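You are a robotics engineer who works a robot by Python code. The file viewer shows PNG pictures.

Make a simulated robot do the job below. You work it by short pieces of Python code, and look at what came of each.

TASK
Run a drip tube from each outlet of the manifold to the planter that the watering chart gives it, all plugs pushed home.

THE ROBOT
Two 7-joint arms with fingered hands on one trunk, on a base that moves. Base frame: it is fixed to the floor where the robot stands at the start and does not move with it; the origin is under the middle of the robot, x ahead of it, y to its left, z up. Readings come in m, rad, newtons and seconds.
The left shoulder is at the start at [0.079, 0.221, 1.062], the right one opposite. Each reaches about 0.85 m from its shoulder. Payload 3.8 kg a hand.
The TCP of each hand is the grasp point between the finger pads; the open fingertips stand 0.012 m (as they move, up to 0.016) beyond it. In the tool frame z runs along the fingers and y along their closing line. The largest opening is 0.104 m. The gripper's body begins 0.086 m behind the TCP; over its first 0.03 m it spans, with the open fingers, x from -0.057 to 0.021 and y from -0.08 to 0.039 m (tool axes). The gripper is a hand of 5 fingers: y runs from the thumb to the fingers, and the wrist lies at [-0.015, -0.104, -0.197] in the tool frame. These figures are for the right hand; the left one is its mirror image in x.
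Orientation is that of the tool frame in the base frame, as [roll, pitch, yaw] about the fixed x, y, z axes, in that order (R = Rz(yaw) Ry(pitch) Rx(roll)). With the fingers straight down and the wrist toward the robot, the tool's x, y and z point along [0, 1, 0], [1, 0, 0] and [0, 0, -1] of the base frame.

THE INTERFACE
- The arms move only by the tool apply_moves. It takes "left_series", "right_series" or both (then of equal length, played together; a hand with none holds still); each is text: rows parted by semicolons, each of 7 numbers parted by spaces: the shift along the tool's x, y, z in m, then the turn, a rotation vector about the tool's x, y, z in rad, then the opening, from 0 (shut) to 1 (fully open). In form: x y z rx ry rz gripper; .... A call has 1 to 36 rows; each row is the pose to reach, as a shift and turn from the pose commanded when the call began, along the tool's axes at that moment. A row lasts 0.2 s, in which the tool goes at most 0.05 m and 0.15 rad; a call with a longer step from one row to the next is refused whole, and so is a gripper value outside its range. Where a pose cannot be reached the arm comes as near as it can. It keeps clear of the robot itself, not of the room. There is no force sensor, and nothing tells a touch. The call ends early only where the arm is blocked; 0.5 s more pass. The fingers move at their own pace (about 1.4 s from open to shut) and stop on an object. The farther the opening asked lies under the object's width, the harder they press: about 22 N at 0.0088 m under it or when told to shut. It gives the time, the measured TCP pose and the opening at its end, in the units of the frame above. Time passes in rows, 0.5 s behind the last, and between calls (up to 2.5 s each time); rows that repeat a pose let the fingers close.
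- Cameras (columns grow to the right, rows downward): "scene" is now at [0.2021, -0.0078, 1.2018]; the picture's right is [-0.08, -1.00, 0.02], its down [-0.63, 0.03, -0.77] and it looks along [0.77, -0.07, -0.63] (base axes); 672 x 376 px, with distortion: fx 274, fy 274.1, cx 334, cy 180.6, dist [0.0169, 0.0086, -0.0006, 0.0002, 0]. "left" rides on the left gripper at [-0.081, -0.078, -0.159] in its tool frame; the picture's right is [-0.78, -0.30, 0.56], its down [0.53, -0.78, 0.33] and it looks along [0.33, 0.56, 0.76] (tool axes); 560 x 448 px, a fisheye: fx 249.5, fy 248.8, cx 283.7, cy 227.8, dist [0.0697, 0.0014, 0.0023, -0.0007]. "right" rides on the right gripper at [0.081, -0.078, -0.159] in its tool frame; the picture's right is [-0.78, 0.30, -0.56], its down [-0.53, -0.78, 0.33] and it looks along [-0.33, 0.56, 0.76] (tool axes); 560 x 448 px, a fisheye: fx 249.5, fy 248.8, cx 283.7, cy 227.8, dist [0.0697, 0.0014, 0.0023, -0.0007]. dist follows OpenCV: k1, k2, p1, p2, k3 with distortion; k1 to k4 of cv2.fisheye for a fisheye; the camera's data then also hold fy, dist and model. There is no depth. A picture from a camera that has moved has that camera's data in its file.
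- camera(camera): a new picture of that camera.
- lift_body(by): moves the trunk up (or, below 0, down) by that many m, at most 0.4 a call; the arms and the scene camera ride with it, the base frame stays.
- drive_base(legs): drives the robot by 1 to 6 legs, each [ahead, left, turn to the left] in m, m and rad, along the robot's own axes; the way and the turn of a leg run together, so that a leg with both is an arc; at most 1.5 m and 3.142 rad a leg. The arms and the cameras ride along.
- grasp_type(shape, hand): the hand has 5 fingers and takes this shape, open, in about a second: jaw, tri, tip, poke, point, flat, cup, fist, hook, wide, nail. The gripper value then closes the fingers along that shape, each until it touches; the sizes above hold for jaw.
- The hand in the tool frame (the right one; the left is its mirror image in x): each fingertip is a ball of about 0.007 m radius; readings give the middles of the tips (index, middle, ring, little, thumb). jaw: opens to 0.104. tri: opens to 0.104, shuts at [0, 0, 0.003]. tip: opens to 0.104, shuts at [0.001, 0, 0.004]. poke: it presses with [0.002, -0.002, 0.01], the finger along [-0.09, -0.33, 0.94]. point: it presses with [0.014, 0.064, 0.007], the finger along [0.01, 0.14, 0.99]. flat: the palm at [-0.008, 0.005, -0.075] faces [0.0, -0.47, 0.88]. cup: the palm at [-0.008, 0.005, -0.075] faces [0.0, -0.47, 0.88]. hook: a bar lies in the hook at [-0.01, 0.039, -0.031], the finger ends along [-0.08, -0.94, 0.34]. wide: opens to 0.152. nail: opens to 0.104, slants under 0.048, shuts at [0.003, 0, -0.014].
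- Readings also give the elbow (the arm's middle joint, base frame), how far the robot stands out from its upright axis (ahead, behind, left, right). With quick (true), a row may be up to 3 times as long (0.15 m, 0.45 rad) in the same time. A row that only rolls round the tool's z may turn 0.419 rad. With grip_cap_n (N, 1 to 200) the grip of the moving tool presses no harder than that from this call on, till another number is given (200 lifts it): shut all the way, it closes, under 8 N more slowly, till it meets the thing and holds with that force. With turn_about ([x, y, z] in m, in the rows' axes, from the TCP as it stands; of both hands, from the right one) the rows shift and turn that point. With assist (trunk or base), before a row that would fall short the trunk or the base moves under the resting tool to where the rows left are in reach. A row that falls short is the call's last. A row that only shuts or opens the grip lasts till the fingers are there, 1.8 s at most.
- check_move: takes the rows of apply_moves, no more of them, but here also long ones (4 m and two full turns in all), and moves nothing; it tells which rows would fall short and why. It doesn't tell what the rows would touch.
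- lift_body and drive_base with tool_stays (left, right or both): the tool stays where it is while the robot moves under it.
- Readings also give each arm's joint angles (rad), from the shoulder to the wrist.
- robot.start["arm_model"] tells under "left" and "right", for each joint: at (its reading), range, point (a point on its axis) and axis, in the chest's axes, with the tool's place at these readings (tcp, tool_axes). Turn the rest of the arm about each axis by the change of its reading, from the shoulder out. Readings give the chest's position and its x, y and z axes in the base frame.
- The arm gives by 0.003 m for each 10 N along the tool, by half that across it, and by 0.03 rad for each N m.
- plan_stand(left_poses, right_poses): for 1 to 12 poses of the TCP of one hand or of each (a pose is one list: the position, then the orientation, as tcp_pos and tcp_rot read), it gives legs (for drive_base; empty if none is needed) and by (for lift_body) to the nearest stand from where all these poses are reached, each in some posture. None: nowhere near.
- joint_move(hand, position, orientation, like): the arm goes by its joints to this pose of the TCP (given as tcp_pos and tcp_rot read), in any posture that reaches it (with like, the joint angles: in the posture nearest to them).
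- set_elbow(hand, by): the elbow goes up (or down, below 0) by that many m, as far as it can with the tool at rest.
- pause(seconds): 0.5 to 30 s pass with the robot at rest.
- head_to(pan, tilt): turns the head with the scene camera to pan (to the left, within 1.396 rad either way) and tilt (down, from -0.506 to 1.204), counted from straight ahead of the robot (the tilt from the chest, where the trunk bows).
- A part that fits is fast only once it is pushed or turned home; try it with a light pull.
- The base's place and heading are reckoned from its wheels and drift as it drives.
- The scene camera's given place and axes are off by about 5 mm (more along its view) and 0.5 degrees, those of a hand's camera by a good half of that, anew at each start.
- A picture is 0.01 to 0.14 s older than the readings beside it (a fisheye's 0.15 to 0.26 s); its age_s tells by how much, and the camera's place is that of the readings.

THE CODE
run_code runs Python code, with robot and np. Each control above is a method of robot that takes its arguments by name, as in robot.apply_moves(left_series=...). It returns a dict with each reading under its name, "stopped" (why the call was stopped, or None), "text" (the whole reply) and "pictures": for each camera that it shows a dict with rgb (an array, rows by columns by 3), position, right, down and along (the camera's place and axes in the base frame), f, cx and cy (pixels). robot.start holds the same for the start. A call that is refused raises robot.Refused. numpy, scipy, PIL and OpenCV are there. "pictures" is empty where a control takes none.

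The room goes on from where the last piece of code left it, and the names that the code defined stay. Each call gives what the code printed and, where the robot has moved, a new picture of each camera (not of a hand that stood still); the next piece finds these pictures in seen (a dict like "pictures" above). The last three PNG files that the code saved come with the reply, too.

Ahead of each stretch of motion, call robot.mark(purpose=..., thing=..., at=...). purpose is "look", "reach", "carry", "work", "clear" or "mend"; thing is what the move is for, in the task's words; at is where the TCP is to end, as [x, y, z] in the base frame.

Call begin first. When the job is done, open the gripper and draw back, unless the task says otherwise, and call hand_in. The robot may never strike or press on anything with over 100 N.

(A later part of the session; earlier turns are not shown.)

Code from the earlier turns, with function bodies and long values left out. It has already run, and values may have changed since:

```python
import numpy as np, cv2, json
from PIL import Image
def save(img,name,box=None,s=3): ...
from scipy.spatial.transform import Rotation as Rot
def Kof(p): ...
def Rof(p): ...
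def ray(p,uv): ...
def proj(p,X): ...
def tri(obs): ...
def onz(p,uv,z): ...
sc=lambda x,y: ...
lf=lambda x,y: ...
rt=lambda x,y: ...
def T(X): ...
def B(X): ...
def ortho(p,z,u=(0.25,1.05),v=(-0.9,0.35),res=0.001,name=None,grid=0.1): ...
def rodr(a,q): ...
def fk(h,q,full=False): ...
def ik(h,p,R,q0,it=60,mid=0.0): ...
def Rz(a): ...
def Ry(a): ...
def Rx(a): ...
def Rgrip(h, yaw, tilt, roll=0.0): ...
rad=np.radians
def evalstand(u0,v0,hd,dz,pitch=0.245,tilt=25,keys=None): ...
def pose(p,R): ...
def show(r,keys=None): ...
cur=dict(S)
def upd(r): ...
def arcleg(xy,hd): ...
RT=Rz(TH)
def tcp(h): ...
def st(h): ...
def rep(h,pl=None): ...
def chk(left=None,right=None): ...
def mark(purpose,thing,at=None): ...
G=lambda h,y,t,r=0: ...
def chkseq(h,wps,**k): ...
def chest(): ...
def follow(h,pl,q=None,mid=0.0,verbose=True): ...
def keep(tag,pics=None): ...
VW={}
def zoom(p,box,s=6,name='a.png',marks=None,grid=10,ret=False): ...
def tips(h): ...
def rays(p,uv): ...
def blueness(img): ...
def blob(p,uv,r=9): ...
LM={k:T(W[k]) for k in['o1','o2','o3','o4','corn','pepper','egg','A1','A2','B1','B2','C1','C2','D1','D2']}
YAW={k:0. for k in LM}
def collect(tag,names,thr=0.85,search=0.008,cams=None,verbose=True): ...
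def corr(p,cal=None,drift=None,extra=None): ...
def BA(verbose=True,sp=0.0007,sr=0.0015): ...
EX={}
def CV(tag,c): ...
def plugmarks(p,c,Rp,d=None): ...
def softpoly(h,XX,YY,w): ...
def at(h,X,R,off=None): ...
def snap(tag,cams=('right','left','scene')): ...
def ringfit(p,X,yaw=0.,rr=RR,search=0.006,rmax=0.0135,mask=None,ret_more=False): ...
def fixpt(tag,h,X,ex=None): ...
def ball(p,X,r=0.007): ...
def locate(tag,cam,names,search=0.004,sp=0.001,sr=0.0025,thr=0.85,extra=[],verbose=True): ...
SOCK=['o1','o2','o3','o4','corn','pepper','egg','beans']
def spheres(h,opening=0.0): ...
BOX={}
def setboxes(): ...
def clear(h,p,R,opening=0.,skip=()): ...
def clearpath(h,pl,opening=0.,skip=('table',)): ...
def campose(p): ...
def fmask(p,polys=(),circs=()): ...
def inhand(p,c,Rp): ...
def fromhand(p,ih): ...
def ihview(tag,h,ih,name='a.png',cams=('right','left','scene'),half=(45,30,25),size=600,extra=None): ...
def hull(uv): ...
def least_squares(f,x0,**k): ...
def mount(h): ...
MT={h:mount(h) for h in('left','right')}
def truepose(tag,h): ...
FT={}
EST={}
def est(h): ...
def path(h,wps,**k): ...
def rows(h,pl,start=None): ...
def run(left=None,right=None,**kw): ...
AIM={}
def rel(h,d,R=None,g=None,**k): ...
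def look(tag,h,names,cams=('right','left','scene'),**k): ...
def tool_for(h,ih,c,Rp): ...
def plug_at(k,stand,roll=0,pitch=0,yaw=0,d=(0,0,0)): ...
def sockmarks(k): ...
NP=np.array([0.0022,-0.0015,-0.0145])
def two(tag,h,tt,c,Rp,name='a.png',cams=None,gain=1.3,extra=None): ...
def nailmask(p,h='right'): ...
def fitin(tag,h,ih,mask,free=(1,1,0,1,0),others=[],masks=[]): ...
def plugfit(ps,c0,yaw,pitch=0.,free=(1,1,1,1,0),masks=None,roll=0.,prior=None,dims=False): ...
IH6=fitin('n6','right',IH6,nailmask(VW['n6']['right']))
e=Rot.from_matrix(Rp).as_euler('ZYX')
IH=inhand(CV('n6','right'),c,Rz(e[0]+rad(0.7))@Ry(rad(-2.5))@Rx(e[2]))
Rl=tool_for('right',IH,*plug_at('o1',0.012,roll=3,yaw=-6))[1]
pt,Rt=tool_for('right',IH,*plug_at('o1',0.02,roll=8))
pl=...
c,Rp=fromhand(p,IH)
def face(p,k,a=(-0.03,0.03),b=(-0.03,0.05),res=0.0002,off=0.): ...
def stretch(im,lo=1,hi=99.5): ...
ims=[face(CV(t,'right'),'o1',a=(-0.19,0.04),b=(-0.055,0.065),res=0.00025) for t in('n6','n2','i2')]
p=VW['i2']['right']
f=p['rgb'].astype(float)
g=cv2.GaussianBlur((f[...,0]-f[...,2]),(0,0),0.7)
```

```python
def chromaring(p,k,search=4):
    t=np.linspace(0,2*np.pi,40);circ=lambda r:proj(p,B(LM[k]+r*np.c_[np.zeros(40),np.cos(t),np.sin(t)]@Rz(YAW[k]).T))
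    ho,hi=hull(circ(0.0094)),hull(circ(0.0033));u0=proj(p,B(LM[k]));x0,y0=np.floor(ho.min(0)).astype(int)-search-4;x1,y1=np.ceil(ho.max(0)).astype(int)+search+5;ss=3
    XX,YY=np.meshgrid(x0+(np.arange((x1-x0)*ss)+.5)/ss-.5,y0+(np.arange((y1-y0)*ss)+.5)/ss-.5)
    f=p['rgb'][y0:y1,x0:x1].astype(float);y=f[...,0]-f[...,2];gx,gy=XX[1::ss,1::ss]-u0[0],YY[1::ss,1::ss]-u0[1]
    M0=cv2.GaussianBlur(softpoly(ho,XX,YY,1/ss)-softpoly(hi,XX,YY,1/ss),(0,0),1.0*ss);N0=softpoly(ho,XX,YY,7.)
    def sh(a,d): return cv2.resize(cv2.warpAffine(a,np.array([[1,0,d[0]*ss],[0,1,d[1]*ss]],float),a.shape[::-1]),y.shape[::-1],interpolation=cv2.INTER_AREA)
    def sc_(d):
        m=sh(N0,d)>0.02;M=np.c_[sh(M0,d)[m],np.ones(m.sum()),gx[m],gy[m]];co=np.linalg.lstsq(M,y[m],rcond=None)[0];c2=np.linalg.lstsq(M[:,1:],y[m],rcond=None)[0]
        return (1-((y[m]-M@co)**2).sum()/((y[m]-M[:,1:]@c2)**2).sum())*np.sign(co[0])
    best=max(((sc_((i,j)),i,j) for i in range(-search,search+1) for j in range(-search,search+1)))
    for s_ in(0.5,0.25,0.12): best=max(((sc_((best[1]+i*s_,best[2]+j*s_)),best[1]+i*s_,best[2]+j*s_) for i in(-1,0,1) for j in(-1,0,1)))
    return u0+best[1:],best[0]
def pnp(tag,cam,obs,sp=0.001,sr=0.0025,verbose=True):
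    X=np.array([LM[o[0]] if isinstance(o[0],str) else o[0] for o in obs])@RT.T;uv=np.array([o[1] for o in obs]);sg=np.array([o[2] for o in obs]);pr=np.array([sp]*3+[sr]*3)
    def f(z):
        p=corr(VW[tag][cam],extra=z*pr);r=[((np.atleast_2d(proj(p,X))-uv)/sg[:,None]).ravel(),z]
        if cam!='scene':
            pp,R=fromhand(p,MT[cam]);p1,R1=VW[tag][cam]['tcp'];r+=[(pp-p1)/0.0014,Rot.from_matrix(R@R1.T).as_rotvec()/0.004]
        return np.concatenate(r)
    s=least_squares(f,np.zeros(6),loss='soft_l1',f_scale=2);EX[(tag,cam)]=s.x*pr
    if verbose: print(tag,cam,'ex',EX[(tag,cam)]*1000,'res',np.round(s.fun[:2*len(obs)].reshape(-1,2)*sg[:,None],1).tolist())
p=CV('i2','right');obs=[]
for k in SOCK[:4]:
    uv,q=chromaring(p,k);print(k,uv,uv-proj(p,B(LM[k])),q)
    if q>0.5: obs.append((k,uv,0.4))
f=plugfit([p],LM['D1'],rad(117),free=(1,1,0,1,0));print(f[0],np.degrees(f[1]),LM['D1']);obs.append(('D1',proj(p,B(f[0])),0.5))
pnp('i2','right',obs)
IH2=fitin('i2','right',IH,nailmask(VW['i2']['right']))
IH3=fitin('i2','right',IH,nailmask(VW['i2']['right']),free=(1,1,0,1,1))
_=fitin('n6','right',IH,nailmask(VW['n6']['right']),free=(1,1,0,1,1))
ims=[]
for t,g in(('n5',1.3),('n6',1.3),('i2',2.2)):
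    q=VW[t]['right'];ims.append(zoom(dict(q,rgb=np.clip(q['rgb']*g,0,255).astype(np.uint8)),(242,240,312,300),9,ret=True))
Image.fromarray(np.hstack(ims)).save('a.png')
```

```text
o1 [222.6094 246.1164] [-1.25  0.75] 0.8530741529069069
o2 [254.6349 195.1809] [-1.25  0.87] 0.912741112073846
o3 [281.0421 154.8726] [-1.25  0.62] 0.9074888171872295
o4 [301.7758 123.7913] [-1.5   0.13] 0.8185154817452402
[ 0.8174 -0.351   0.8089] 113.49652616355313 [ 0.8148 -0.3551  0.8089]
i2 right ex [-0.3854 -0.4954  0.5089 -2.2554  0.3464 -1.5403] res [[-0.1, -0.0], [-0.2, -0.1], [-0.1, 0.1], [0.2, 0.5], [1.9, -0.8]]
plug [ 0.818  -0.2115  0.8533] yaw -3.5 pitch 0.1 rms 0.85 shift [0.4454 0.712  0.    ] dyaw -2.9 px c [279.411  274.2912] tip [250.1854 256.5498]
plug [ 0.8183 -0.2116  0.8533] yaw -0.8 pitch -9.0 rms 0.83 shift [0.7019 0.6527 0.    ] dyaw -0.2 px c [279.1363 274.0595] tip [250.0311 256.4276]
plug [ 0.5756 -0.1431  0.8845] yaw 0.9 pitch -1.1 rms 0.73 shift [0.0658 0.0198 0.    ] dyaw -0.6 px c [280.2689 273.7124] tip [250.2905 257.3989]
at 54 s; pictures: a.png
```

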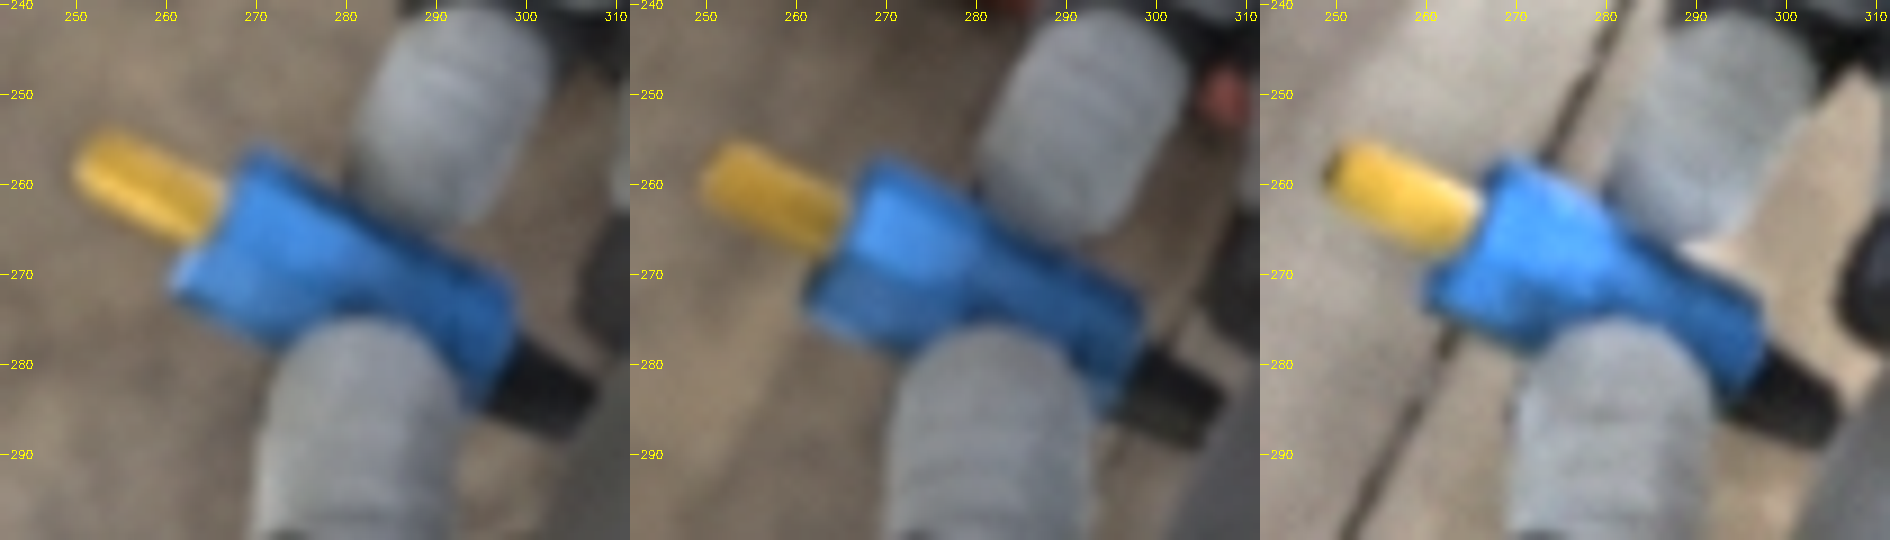

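```python
pnp('i2','right',obs[:4],verbose=True)
def setpitch(tag,h,ih,dz_tip=0.,pitch=None):
    # slide tip and centre along their own sight lines to a given tip height change and pitch
    p=CV(tag,h);c,Rp=fromhand(p,ih);o=T(p['position']);tip=c+0.025*Rp[:,0]
    tip=tip+(tip-o)*dz_tip/(tip-o)[2];zc=tip[2]+0.025*np.sin(rad(pitch));c=c+(c-o)*(zc-c[2])/(c-o)[2]
    a=(tip-c)/np.linalg.norm(tip-c);e=Rot.from_matrix(Rp).as_euler('ZYX');Rn=Rz(np.arctan2(a[1],a[0]))@Ry(-np.arcsin(a[2]))@Rx(e[2])
    return inhand(p,tip-0.025*a,Rn)
def status(tag,h,ih,k):
    c,Rp=fromhand(CV(tag,h),ih);d=Rz(YAW[k]).T@(c+0.025*Rp[:,0]-LM[k]);e=np.degrees(Rot.from_matrix(Rz(YAW[k]).T@Rp).as_euler('ZYX'))
    print('tip-socket mm',np.round(d*1000,1),'yaw,pitch,roll',np.round(e,1));return d,e
IH=setpitch('i2','right',IH2,0.0004,-5);d,e=status('i2','right',IH,'o1')
EST['right']=truepose('i2','right')
pt,Rt=tool_for('right',IH,*plug_at('o1',0.004,roll=e[2],pitch=-4.5));print(pt-EST['right'][0],Rot.from_matrix(Rt@EST['right'][1].T).as_rotvec(),clear('right',pt+[0.016,0,0],Rt)[:2])
pl=path('right',[(pt,Rt)],vmax=0.008)
mark('carry','drip tube',pl[-1][0]);r=run(right=pl)
def sockview(tag,h,k,ih,name='a.png',gain=2.2,hf=55):
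    p=CV(tag,h);c,Rp=fromhand(p,ih);u=np.round(proj(p,B(c+0.015*Rp[:,0]))).astype(int);box=(u[0]-hf,u[1]-hf,u[0]+hf,u[1]+hf);q=dict(p,rgb=np.clip(p['rgb']*gain,0,255).astype(np.uint8))
    Image.fromarray(np.hstack([zoom(q,box,8,marks=plugmarks(p,c,Rp)+sockmarks(k)(p),ret=True),zoom(q,box,8,ret=True)])).save(name)
def lookman(tag,h,ks,cams=None):
    snap(tag,cams or (h,));FT[tag]={x:np.array(cur[x+'_fingertips']) for x in('left','right')};p=CV(tag,h);obs=[]
    for k in ks:
        uv,q=chromaring(p,k);print(k,np.round(uv-proj(p,B(LM[k])),1),round(q,2),end='; ')
        if q>0.6: obs.append((k,uv,0.4))
    pnp(tag,h,obs);EST[h]=truepose(tag,h);print('true-aim',(EST[h][0]-AIM[h][0])*1000)
lookman('i3','right',SOCK[:4])
IH=fitin('i3','right',IH,nailmask(VW['i3']['right']));status('i3','right',IH,'o1');sockview('i3','right','o1',IH)
```

```text
i2 right ex [-0.3916 -0.7367  0.2894 -1.1192 -0.2244 -1.5506] res [[-0.1, 0.0], [-0.1, -0.2], [-0.0, -0.1], [0.3, 0.3]]
tip-socket mm [-21.3  -3.3  -0.6] yaw,pitch,roll [-2.  -5.   8.2]
[0.0171 0.0024 0.0008] [0.0001 0.0079 0.0354] [(0.0035, 'man', 'index'), (0.0243, 'beansplant', 'wrist')]
right t=55.4 p=[ 0.8346 -0.2117  0.8414] gap=0.0082 q=[0.787, 0.021, -0.318, 0.955, -0.34, -1.525, 1.97] err=[-0.1937  0.4379  0.2681] rerr=[ 0.0013 -0.0011  0.006 ]
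  tips [0.0021, 0.0102, -0.0145] [0.0031, -0.0141, -0.0148]
o1 [-4.9  1.8] 0.45; o2 [-4.9  1.9] 0.61; o3 [-4.2  0.6] 0.78; o4 [-3.8 -0.8] 0.67; i3 right ex [-1.4925 -3.6317 -0.0432 -0.0961  1.7855 -2.6943] res [[0.1, -0.7], [0.1, -0.0], [0.1, 0.9]]
true-aim [-0.9712 -0.595   0.5149]
plug [ 0.8342 -0.2104  0.8525] yaw 0.7 pitch -4.6 rms 0.77 shift [-0.0439 -0.154   0.    ] dyaw 0.4 px c [279.289  273.9839] tip [250.2144 256.622 ]
tip-socket mm [-5.1 -0.4  0.5] yaw,pitch,roll [ 0.7 -4.6  8.2]
at 55 s; pictures: scene, right, a.png
```

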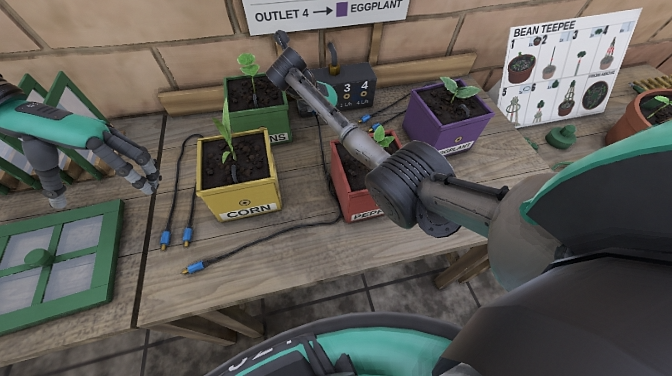

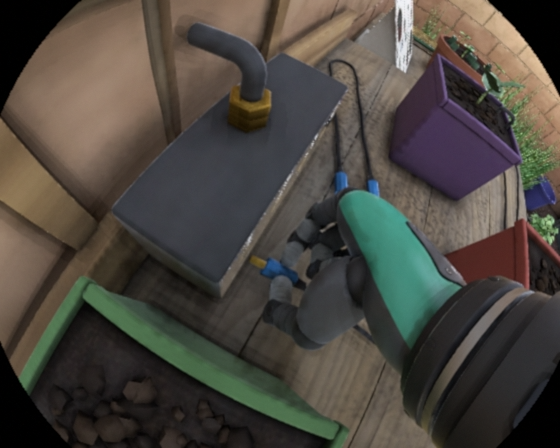

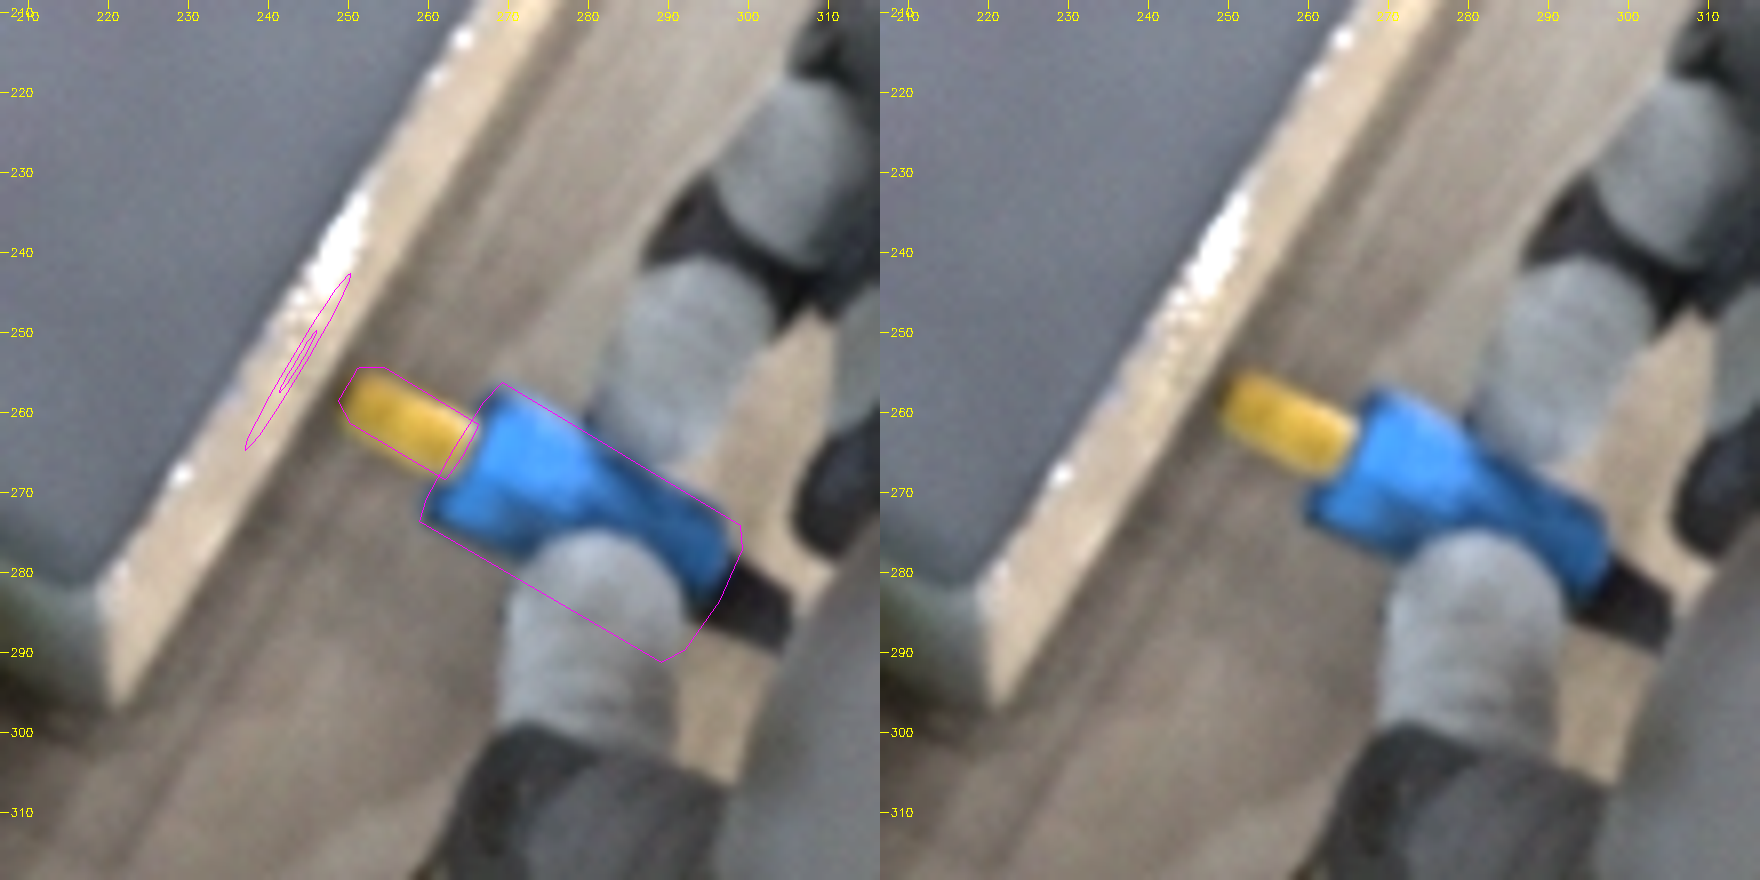

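```python
pl=rel('right',[0.009,0.0004,0.0005],n=5)
mark('work','plug into outlet 1',pl[-1][0]);r=run(right=pl)
lookman('i4','right',[],cams=('right','left'))
IHb=fitin('i4','right',IH,nailmask(VW['i4']['right']));status('i4','right',IH,'o1');sockview('i4','right','o1',IH)
```

```text
right t=56.5 p=[ 0.8427 -0.211   0.8442] gap=0.0077 q=[0.82, 0.016, -0.314, 0.899, -0.34, -1.504, 1.974] err=[-0.1247  1.3787  2.0532] rerr=[0.0015 0.0001 0.0017]
  tips [0.0024, 0.0106, -0.0129] [0.0035, -0.0133, -0.0151]
Traceback (most recent call last):
  File "code56", line 4, in <module>
    lookman('i4','right',[],cams=('right','left'))
    ~~~~~~~^^^^^^^^^^^^^^^^^^^^^^^^^^^^^^^^^^^^^^^
  File "code55", line 25, in lookman
    pnp(tag,h,obs);EST[h]=truepose(tag,h);print('true-aim',(EST[h][0]-AIM[h][0])*1000)
    ~~~^^^^^^^^^^^
  File "code54", line 16, in pnp
    X=np.array([LM[o[0]] if isinstance(o[0],str) else o[0] for o in obs])@RT.T;uv=np.array([o[1] for o in obs]);sg=np.array([o[2] for o in obs]);pr=np.array([sp]*3+[sr]*3)
      ~~~~~~~~~~~~~~~~~~~~~~~~~~~~~~~~~~~~~~~~~~~~~~~~~~~~~~~~~~~~~~~~~~~^~~~~
ValueError: matmul: Input operand 1 has a mismatch in its core dimension 0, with gufunc signature (n?,k),(k,m?)->(n?,m?) (size 3 is different from 0)
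at 57 s; pictures: scene, right
```

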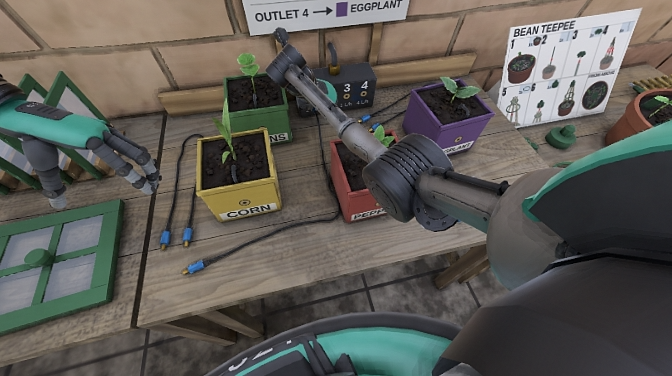

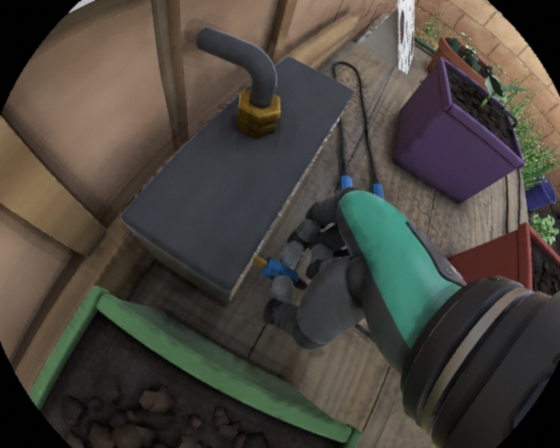

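```python
ims=[]
for t,g in(('i3',2.0),('i4',2.0)):
    q=VW[t]['right'];ims.append(zoom(dict(q,rgb=np.clip(q['rgb']*g,0,255).astype(np.uint8)),(230,225,315,305),10,ret=True,grid=5))
Image.fromarray(np.hstack(ims)).save('a.png')
p=VW['i4']['left'];zoom(dict(p,rgb=np.clip(p['rgb']*1.5,0,255).astype(np.uint8)),(90,130,190,230),8,'b.png')
print(FT['i3']['right'][[0,4]],FT['i4']['right'][[0,4]])
```

```text
[[ 0.0021  0.0102 -0.0145]
 [ 0.0031 -0.0141 -0.0148]] [[ 0.0024  0.0106 -0.0129]
 [ 0.0035 -0.0133 -0.0151]]
at 57 s; pictures: a.png, b.png
```

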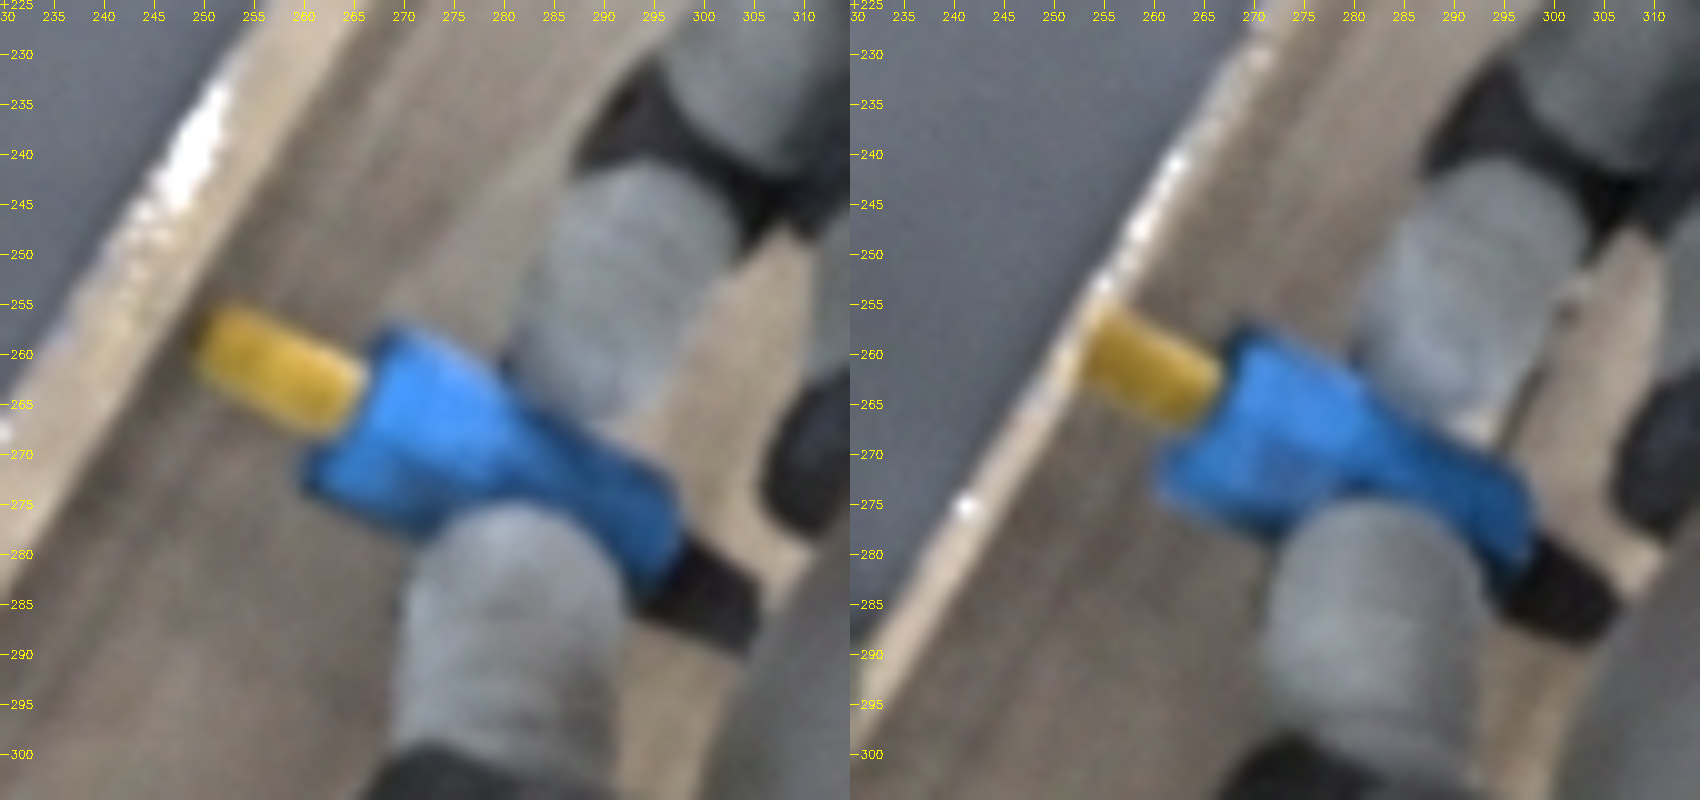

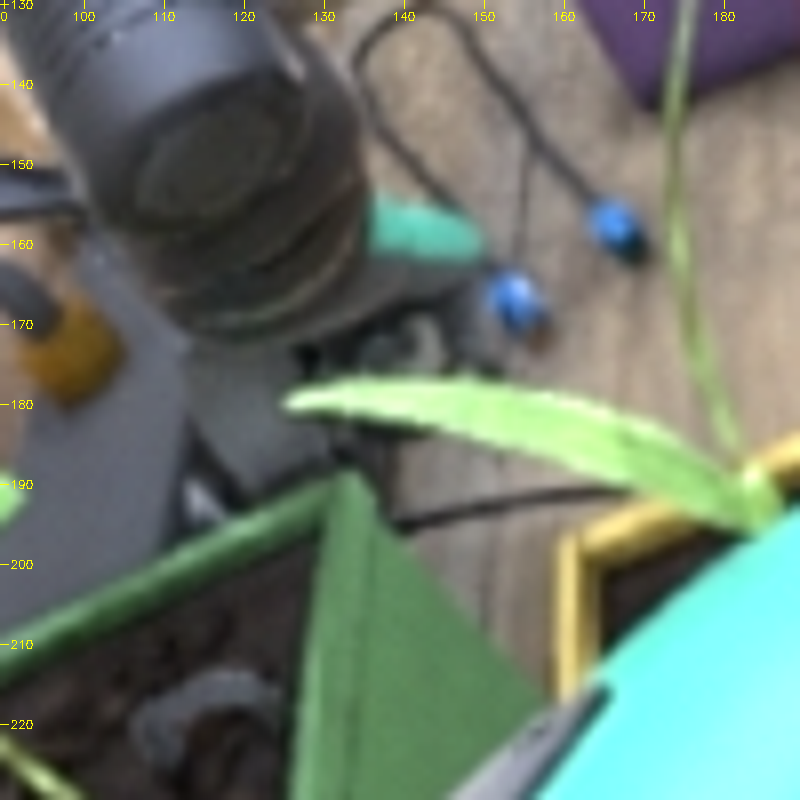

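```python
def cmp(tags,h='right',box=(230,225,315,305),g=2.0,name='a.png'):
    ims=[];s=1700//len(tags)//(box[2]-box[0])
    for t in tags:
        q=VW[t][h];ims.append(zoom(dict(q,rgb=np.clip(q['rgb']*g,0,255).astype(np.uint8)),box,s,ret=True,grid=5 if s>7 else 10))
    Image.fromarray(np.hstack(ims)).save(name)
pl=rel('right',[0.005,0,-0.0003],n=3)
mark('work','plug into outlet 1',pl[-1][0]);r=run(right=pl)
snap('i5',('right',));cmp(['i4','i5'])
```

```text
right t=57.6 p=[ 0.8498 -0.2118  0.8432] gap=0.0077 q=[0.86, 0.007, -0.312, 0.831, -0.339, -1.477, 1.979] err=[1.957  0.5923 1.3532] rerr=[ 0.0007 -0.0019  0.0014]
  tips [0.0024, 0.0106, -0.0129] [0.0022, -0.0133, -0.0145]
at 58 s; pictures: scene, right, a.png
```

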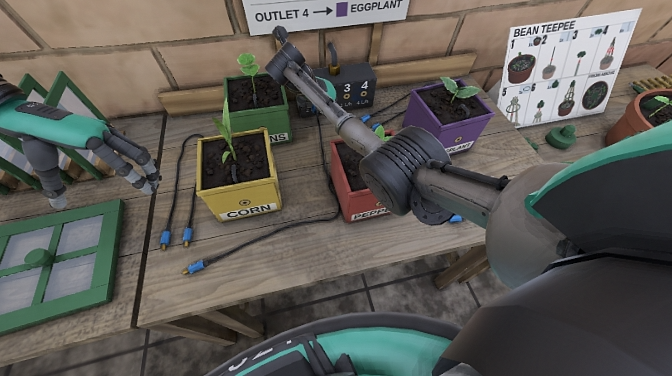

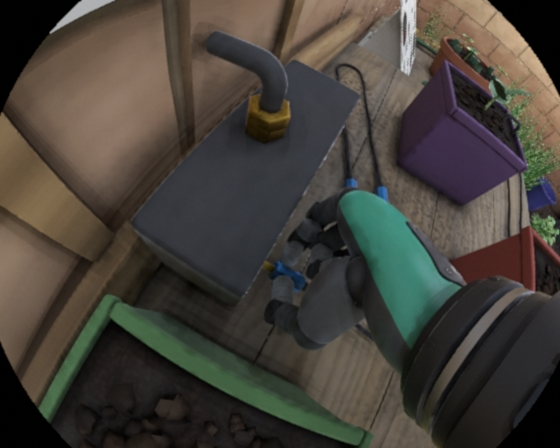

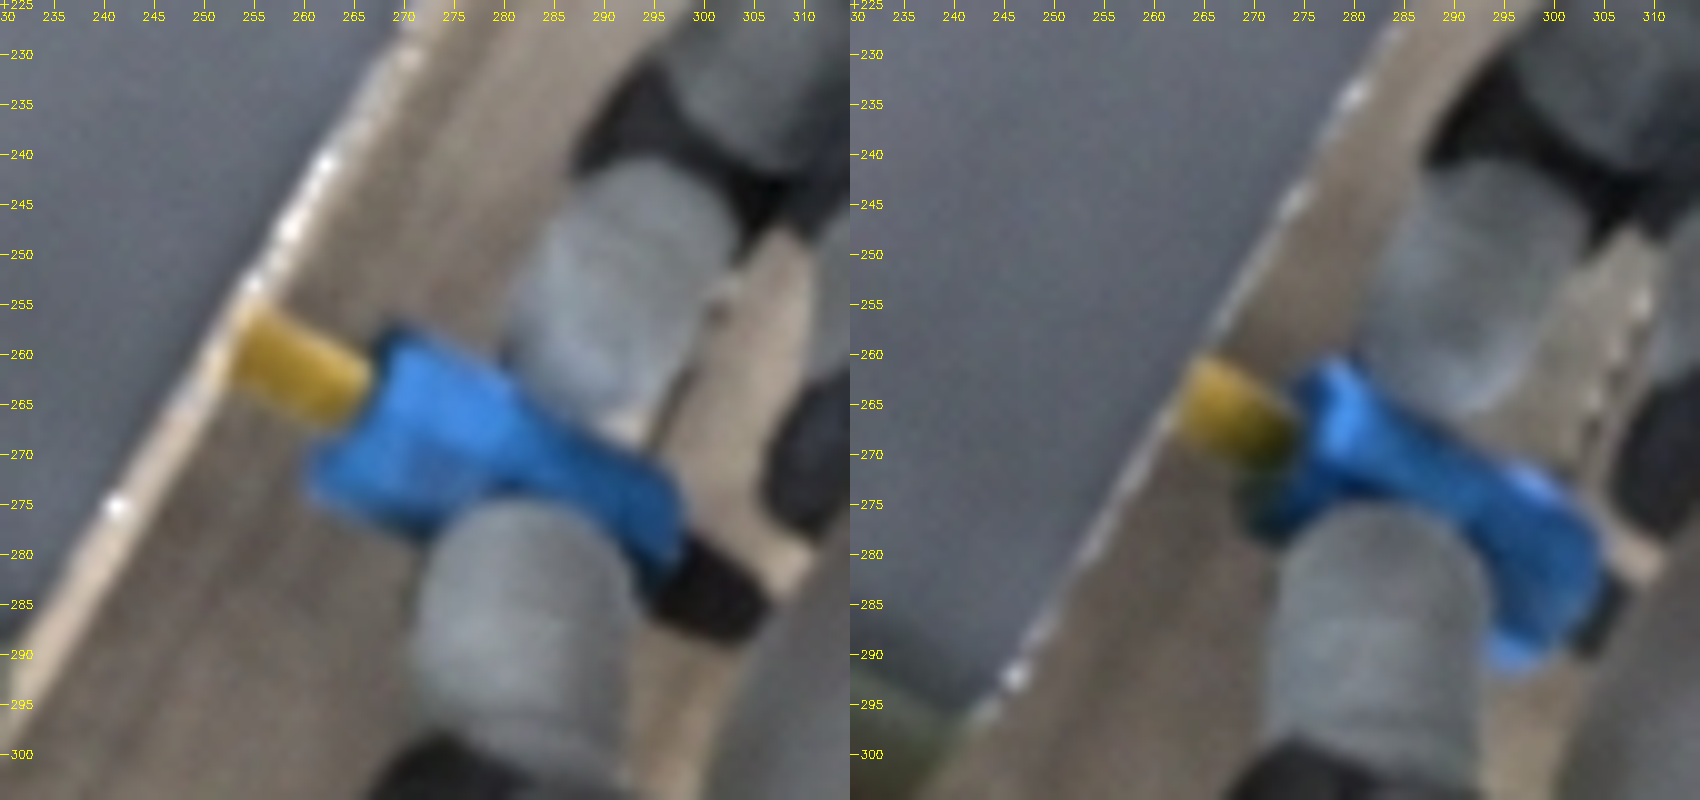

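```python
BOX['man'][0][2]=0.849;BOX['man'][1][2]=0.048;BOX['man'][0][0]-=0.005;BOX['man'][1][0]=0.035;BOX['man'][1][1]=0.106
p,R=est('right');print(clear('right',p+[0.0095,0,0],R)[:3])
pl=[(p,R,0.0)]*2+rel('right',[0.004,0,0],n=3)
mark('work','plug into outlet 1',pl[-1][0]);r=run(right=pl,grip_cap_n=15)
snap('i6',('right',));cmp(['i5','i6'])
```

```text
[(-0.0031, 'man', 'index'), (0.0216, 'beansplant', 'wrist'), (0.0294, 'beansrim', 'wrist')]
right t=59.0 p=[ 0.852  -0.2126  0.8428] gap=0.0062 q=[0.874, 0.003, -0.311, 0.803, -0.339, -1.464, 1.981] err=[ 0.136  -0.2456  0.9532] rerr=[0.0005 0.0001 0.0014]
  tips [0.0031, 0.0103, -0.0132] [0.0022, -0.0141, -0.0149]
at 59 s; pictures: scene, a.png
```

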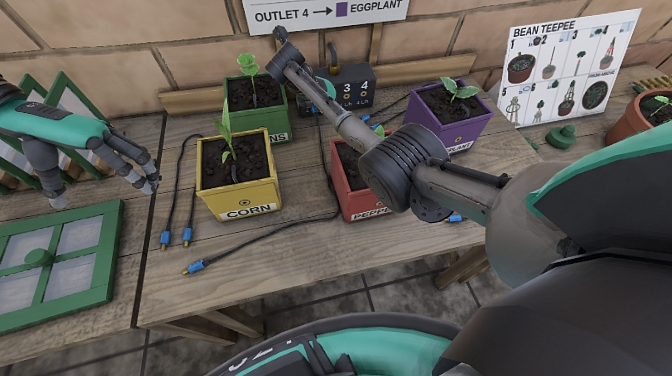

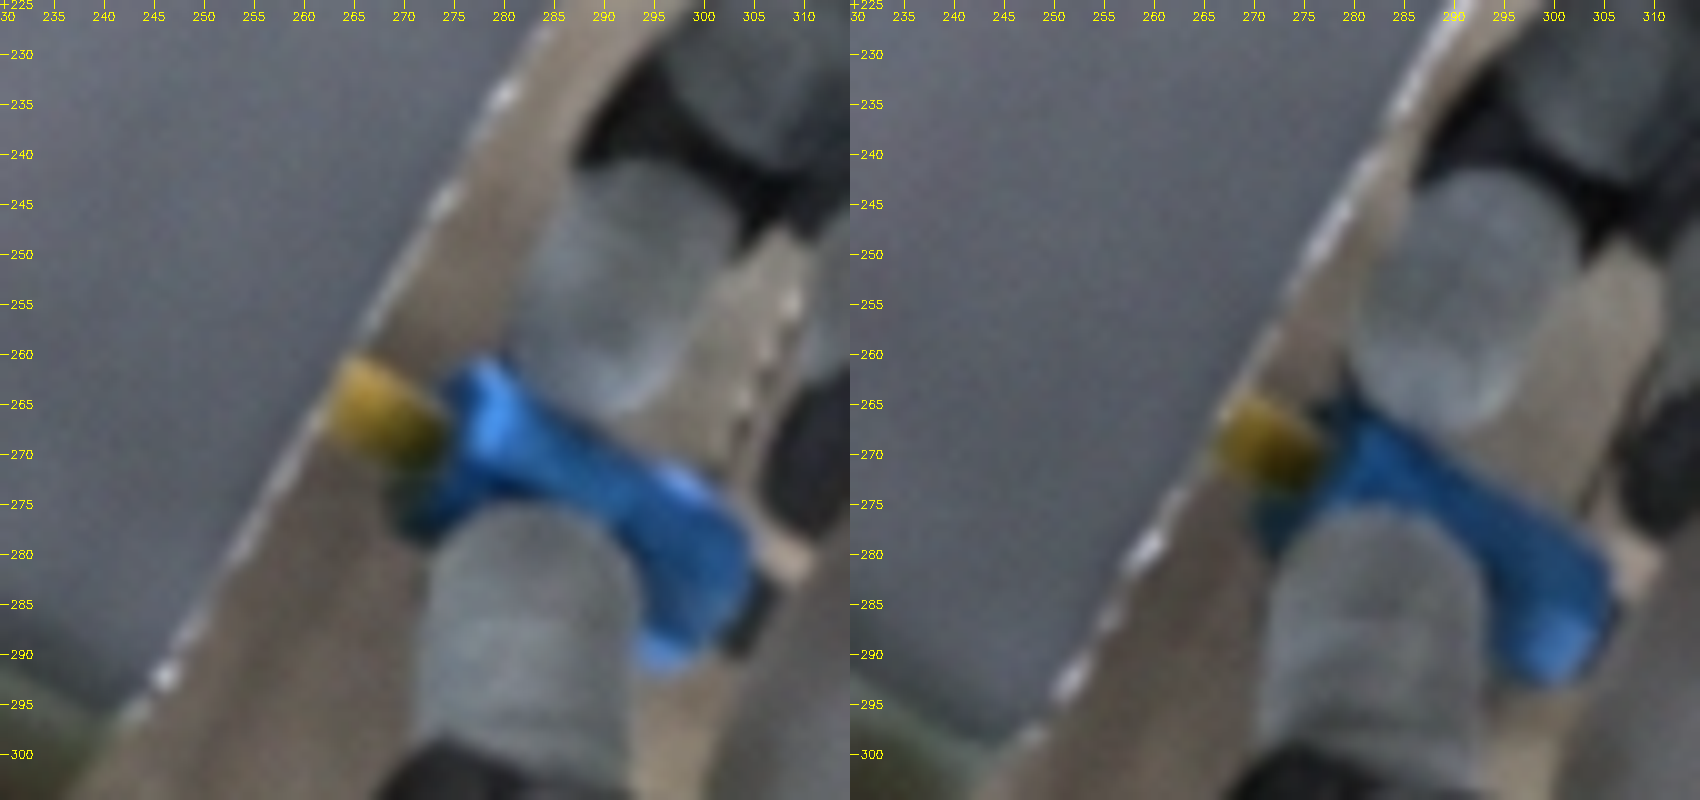

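```python
EST.pop('right');Rg=G('right',7,21)
pg=np.array([0.803,-0.237,0.8112])-Rg@NP
print(clear('right',pg,Rg,0.006,('table',))[:3],clear('right',pg-[0.01,0,0],G('right',0,21),0.006,('table',))[:3])
p,R=est('right')
pl=path('right',[(p+[-0.02,-0.002,0],R),(pg+[0.006,0.004,0.022],Rg),(pg+[0,0,0.004],Rg)],vmax=0.014,smooth=0.015)
print(min(clear('right',p_,R_,0.0,('table',))[0] for p_,R_,g in pl[1:]));chk(right=pl)
mark('mend','drip tube',pl[-1][0]);r=run(right=pl)
lookman('r1','right',SOCK[:4],cams=('right','left','scene'));cmp(['i6','r1'],box=(235,225,325,310))
```

```text
[(0.017, 'beansplant', 'camera'), (0.0254, 'beansrim', 'wrist'), (0.0305, 'beans', 'wrist')] [(0.0186, 'beansplant', 'camera'), (0.0218, 'beansrim', 'wrist'), (0.0269, 'beans', 'wrist')]
(0.0144, 'beansplant', 'camera')
every row is in reach
right fingertips at the last pose, as now bent (base frame): [[0.839, -0.086, 0.814], [0.809, -0.082, 0.853], [0.792, -0.087, 0.853], [0.779, -0.089, 0.853], [0.83, -0.065, 0.816]]
right t=61.3 p=[ 0.8068 -0.2376  0.8028] gap=0.0053 q=[0.654, 0.07, -0.417, 1.028, -0.443, -1.513, 2.08] err=[0.4485 0.4637 1.9253] rerr=[-0.0009  0.0024  0.0057]
  tips [0.004, 0.0085, -0.0125] [0.0041, -0.0142, -0.0136]
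o1 [0.5 1.9] 0.94; o2 [-0.1  1.9] 0.94; o3 [-0.5  1.4] 0.95; o4 [-1.   1.2] 0.95; r1 right ex [ 0.3684 -0.1804  1.245  -0.2617 -0.3965 -1.6686] res [[-0.3, -0.1], [-0.1, -0.1], [0.1, 0.1], [0.5, 0.1]]
true-aim [0.4459 0.8938 2.1252]
at 61 s; pictures: scene, right, a.png
```

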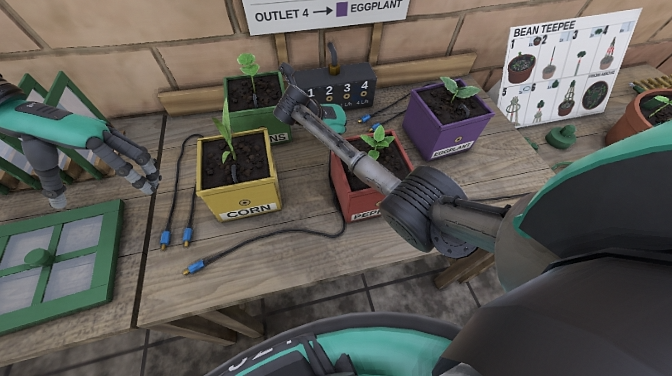

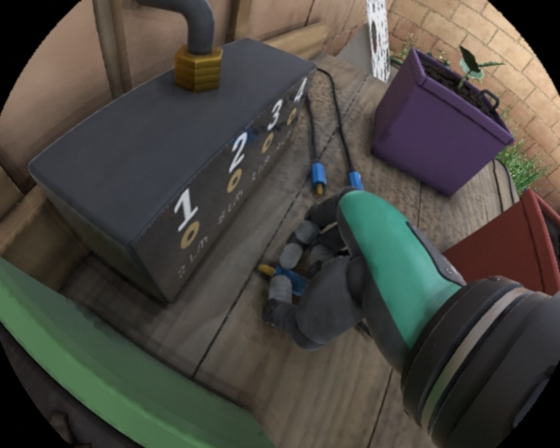

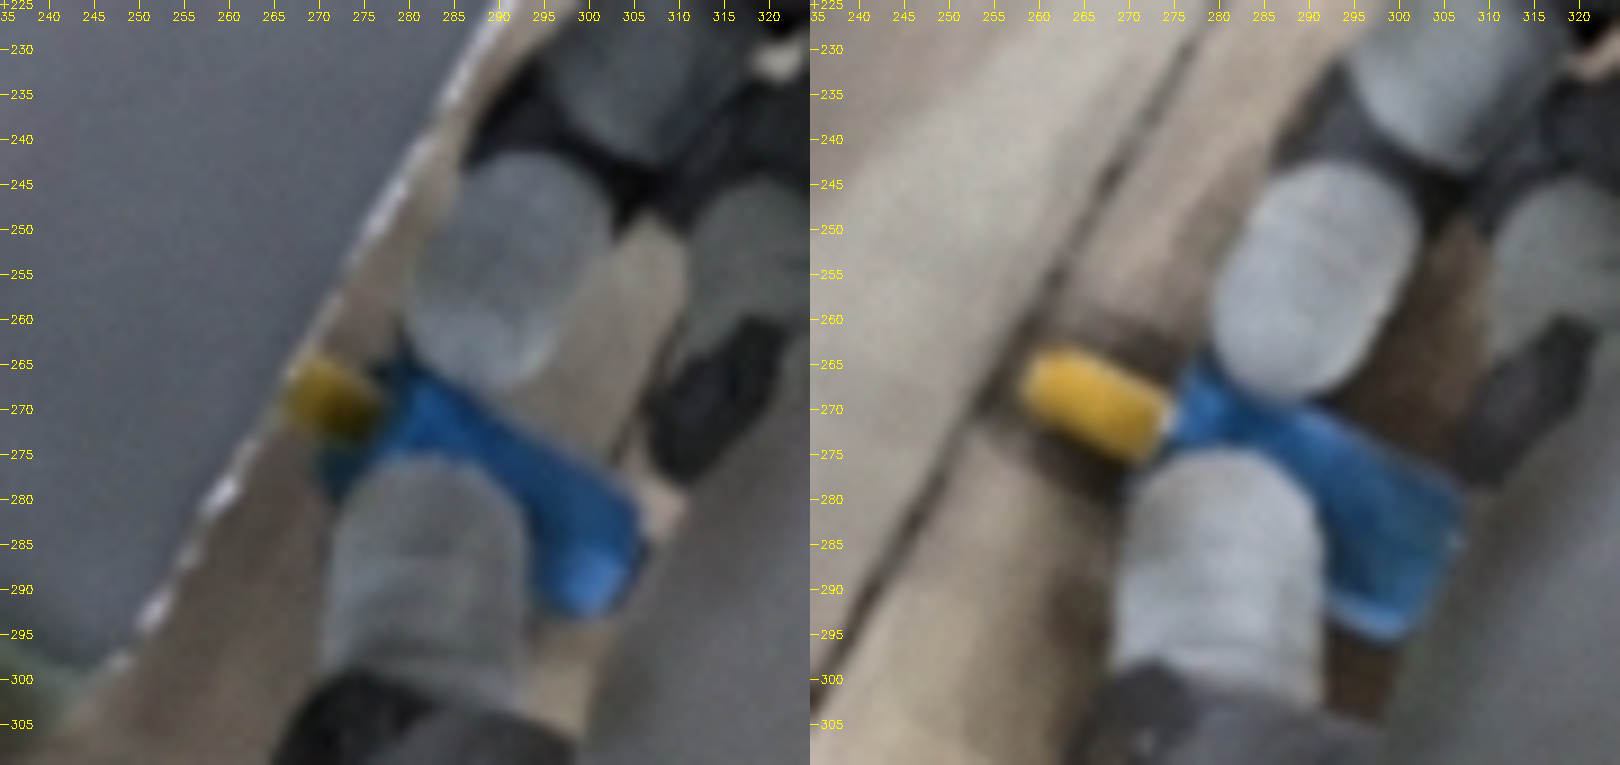

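```python
locate('r1','left',['o2','o3','o4','D1','D2','C2','B2'][:6],search=0.004)
pp,R=truepose('r1','right');tt=pp+FT['r1']['right']@R.T;print(tt[[0,4]])
p=CV('r1','right');m=fmask(p,polys=[[(279,262),(284,240),(312,240),(300,264),(290,272),(283,270)],[(267,300),(268,281),(276,272),(287,272),(294,281),(293,310)],[(305,255),(340,255),(340,330),(301,330),(303,295),(309,280)]])
c0=T(onz(p,(288.5,280.5),0.8086))
fr=plugfit([p],c0,rad(0),free=(1,1,0,1,0),masks=[m]);print(fr[0],np.degrees(fr[1]),fr[4])
fz=plugfit([p],fr[0],fr[1],free=(1,1,1,1,0),masks=[m]);print(fz[0],np.degrees(fz[1]),fz[4])
two('r1','right',tt,fr[0],Rz(fr[1]),gain=1.7)
```

```text
r1 left  C2(0.2,0.4)
 ex [ 0.0309 -0.1019  0.1942 -1.0904 -0.1341  0.1   ] res [0.1]
[[ 0.8071 -0.2457  0.8161]
 [ 0.804  -0.2232  0.8171]]
[ 0.7979 -0.2343  0.8086] 2.165811801336912 0.5758837004029422
[ 0.7977 -0.236   0.8047] 2.2755434266727637 0.5473117732387546
at 61 s; pictures: a.png
```

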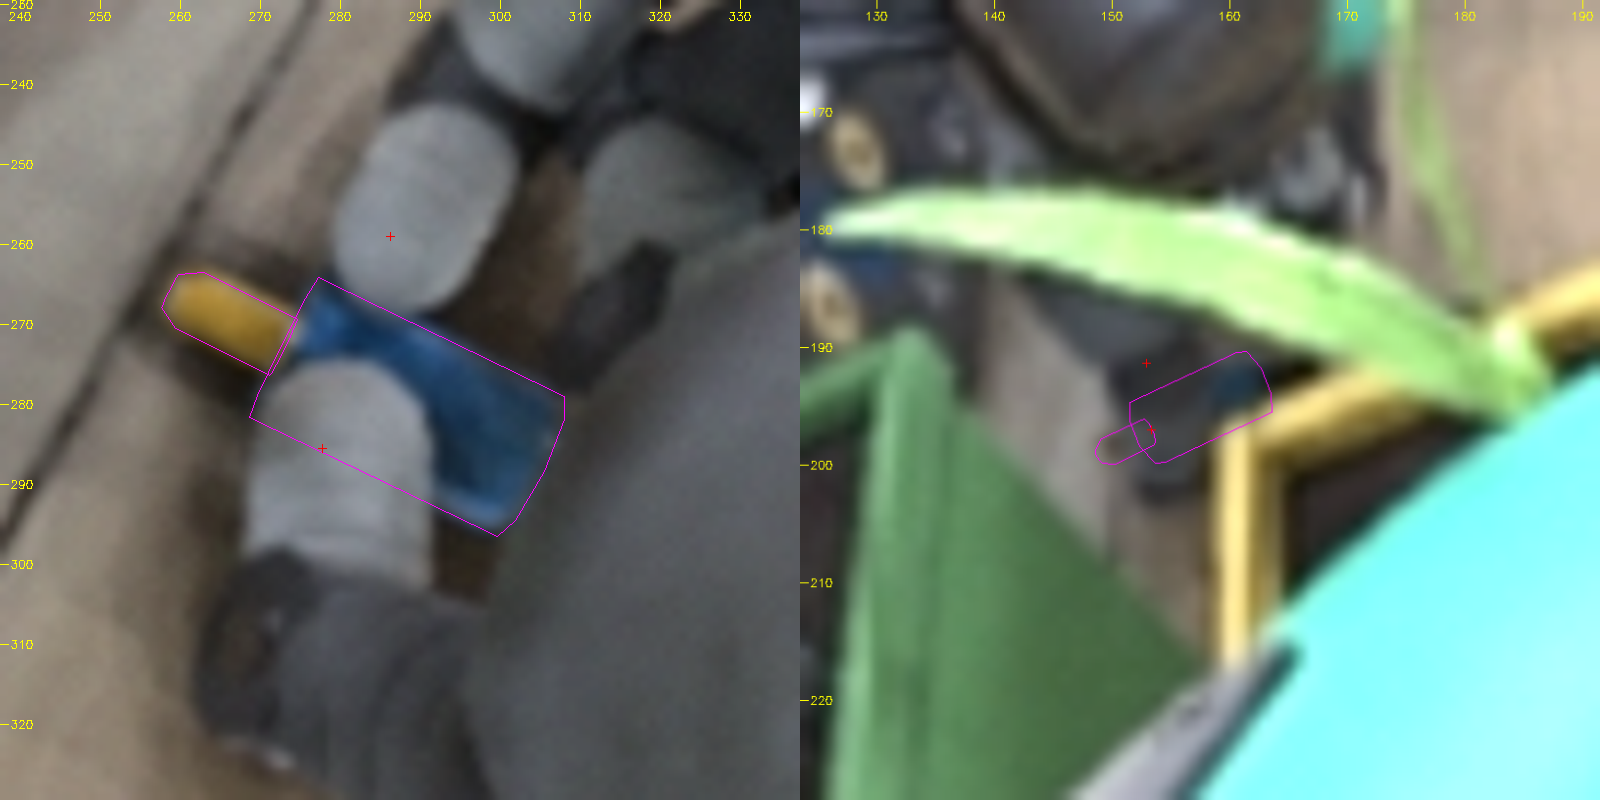

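```python
p,R=est('right');Rg=G('right',2,21);ax=Rz(fr[1])[:,0]
Xg=fr[0]-0.006*ax;pg=Xg+[0,0,0.0005]-Rg@NP
print(pg-p,clear('right',pg,Rg,0.006,('table',))[:3])
pl=[(p,R,0.24)]+[(a,b,0.24) for a,b,g in path('right',[(pg+[0,0,0.005],Rg),(pg,Rg)],n=5,smooth=0.003)]
mark('mend','drip tube',pg);r=run(right=pl)
lookman('r2','right',SOCK[:4]);pp,R=est('right');tt=pp+FT['r2']['right']@R.T
p=CV('r2','right');m=fmask(p,polys=[[(283,255),(286,235),(312,235),(302,257),(293,261)],[(265,305),(267,289),(275,281),(285,281),(292,289),(292,310)],[(300,255),(340,255),(340,330),(297,330),(299,290),(300,280)]])
fr=plugfit([p],fr[0],fr[1],free=(1,1,0,1,0),masks=[m]);print(fr[0],np.degrees(fr[1]),fr[4],tt[[0,4]].mean(0)-fr[0],cur['right_finger_gap'])
two('r2','right',tt,fr[0],Rz(fr[1]),gain=1.7,cams=('right',))
```

```text
[-0.0117  0.0013 -0.0082] [(0.0158, 'beansplant', 'camera'), (0.0248, 'beansrim', 'wrist'), (0.0297, 'beans', 'wrist')]
right t=63.8 p=[ 0.7967 -0.2367  0.7934] gap=0.0254 q=[0.656, 0.038, -0.407, 0.988, -0.473, -1.555, 2.166] err=[ 1.6696 -0.755  -1.3747] rerr=[ 0.0003  0.0015 -0.0027]
  tips [0.0014, 0.0192, -0.0146] [0.0018, -0.0206, -0.015]
o1 [-1.8  0.8] 0.94; o2 [-1.8  0.6] 0.95; o3 [-1.9  0.2] 0.95; o4 [-2.  0.] 0.95; r2 right ex [-0.5932 -0.701   0.3672  0.1307 -0.0828 -2.5816] res [[-0.1, -0.0], [-0.1, -0.1], [0.1, 0.1], [0.4, 0.2]]
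true-aim [ 0.6523 -0.5568 -1.0438]
[ 0.799  -0.2331  0.8086] -9.687202056601249 0.6509570463571674 [-0.007  -0.0028 -0.0005] 0.0254
at 64 s; pictures: scene, right, a.png
```

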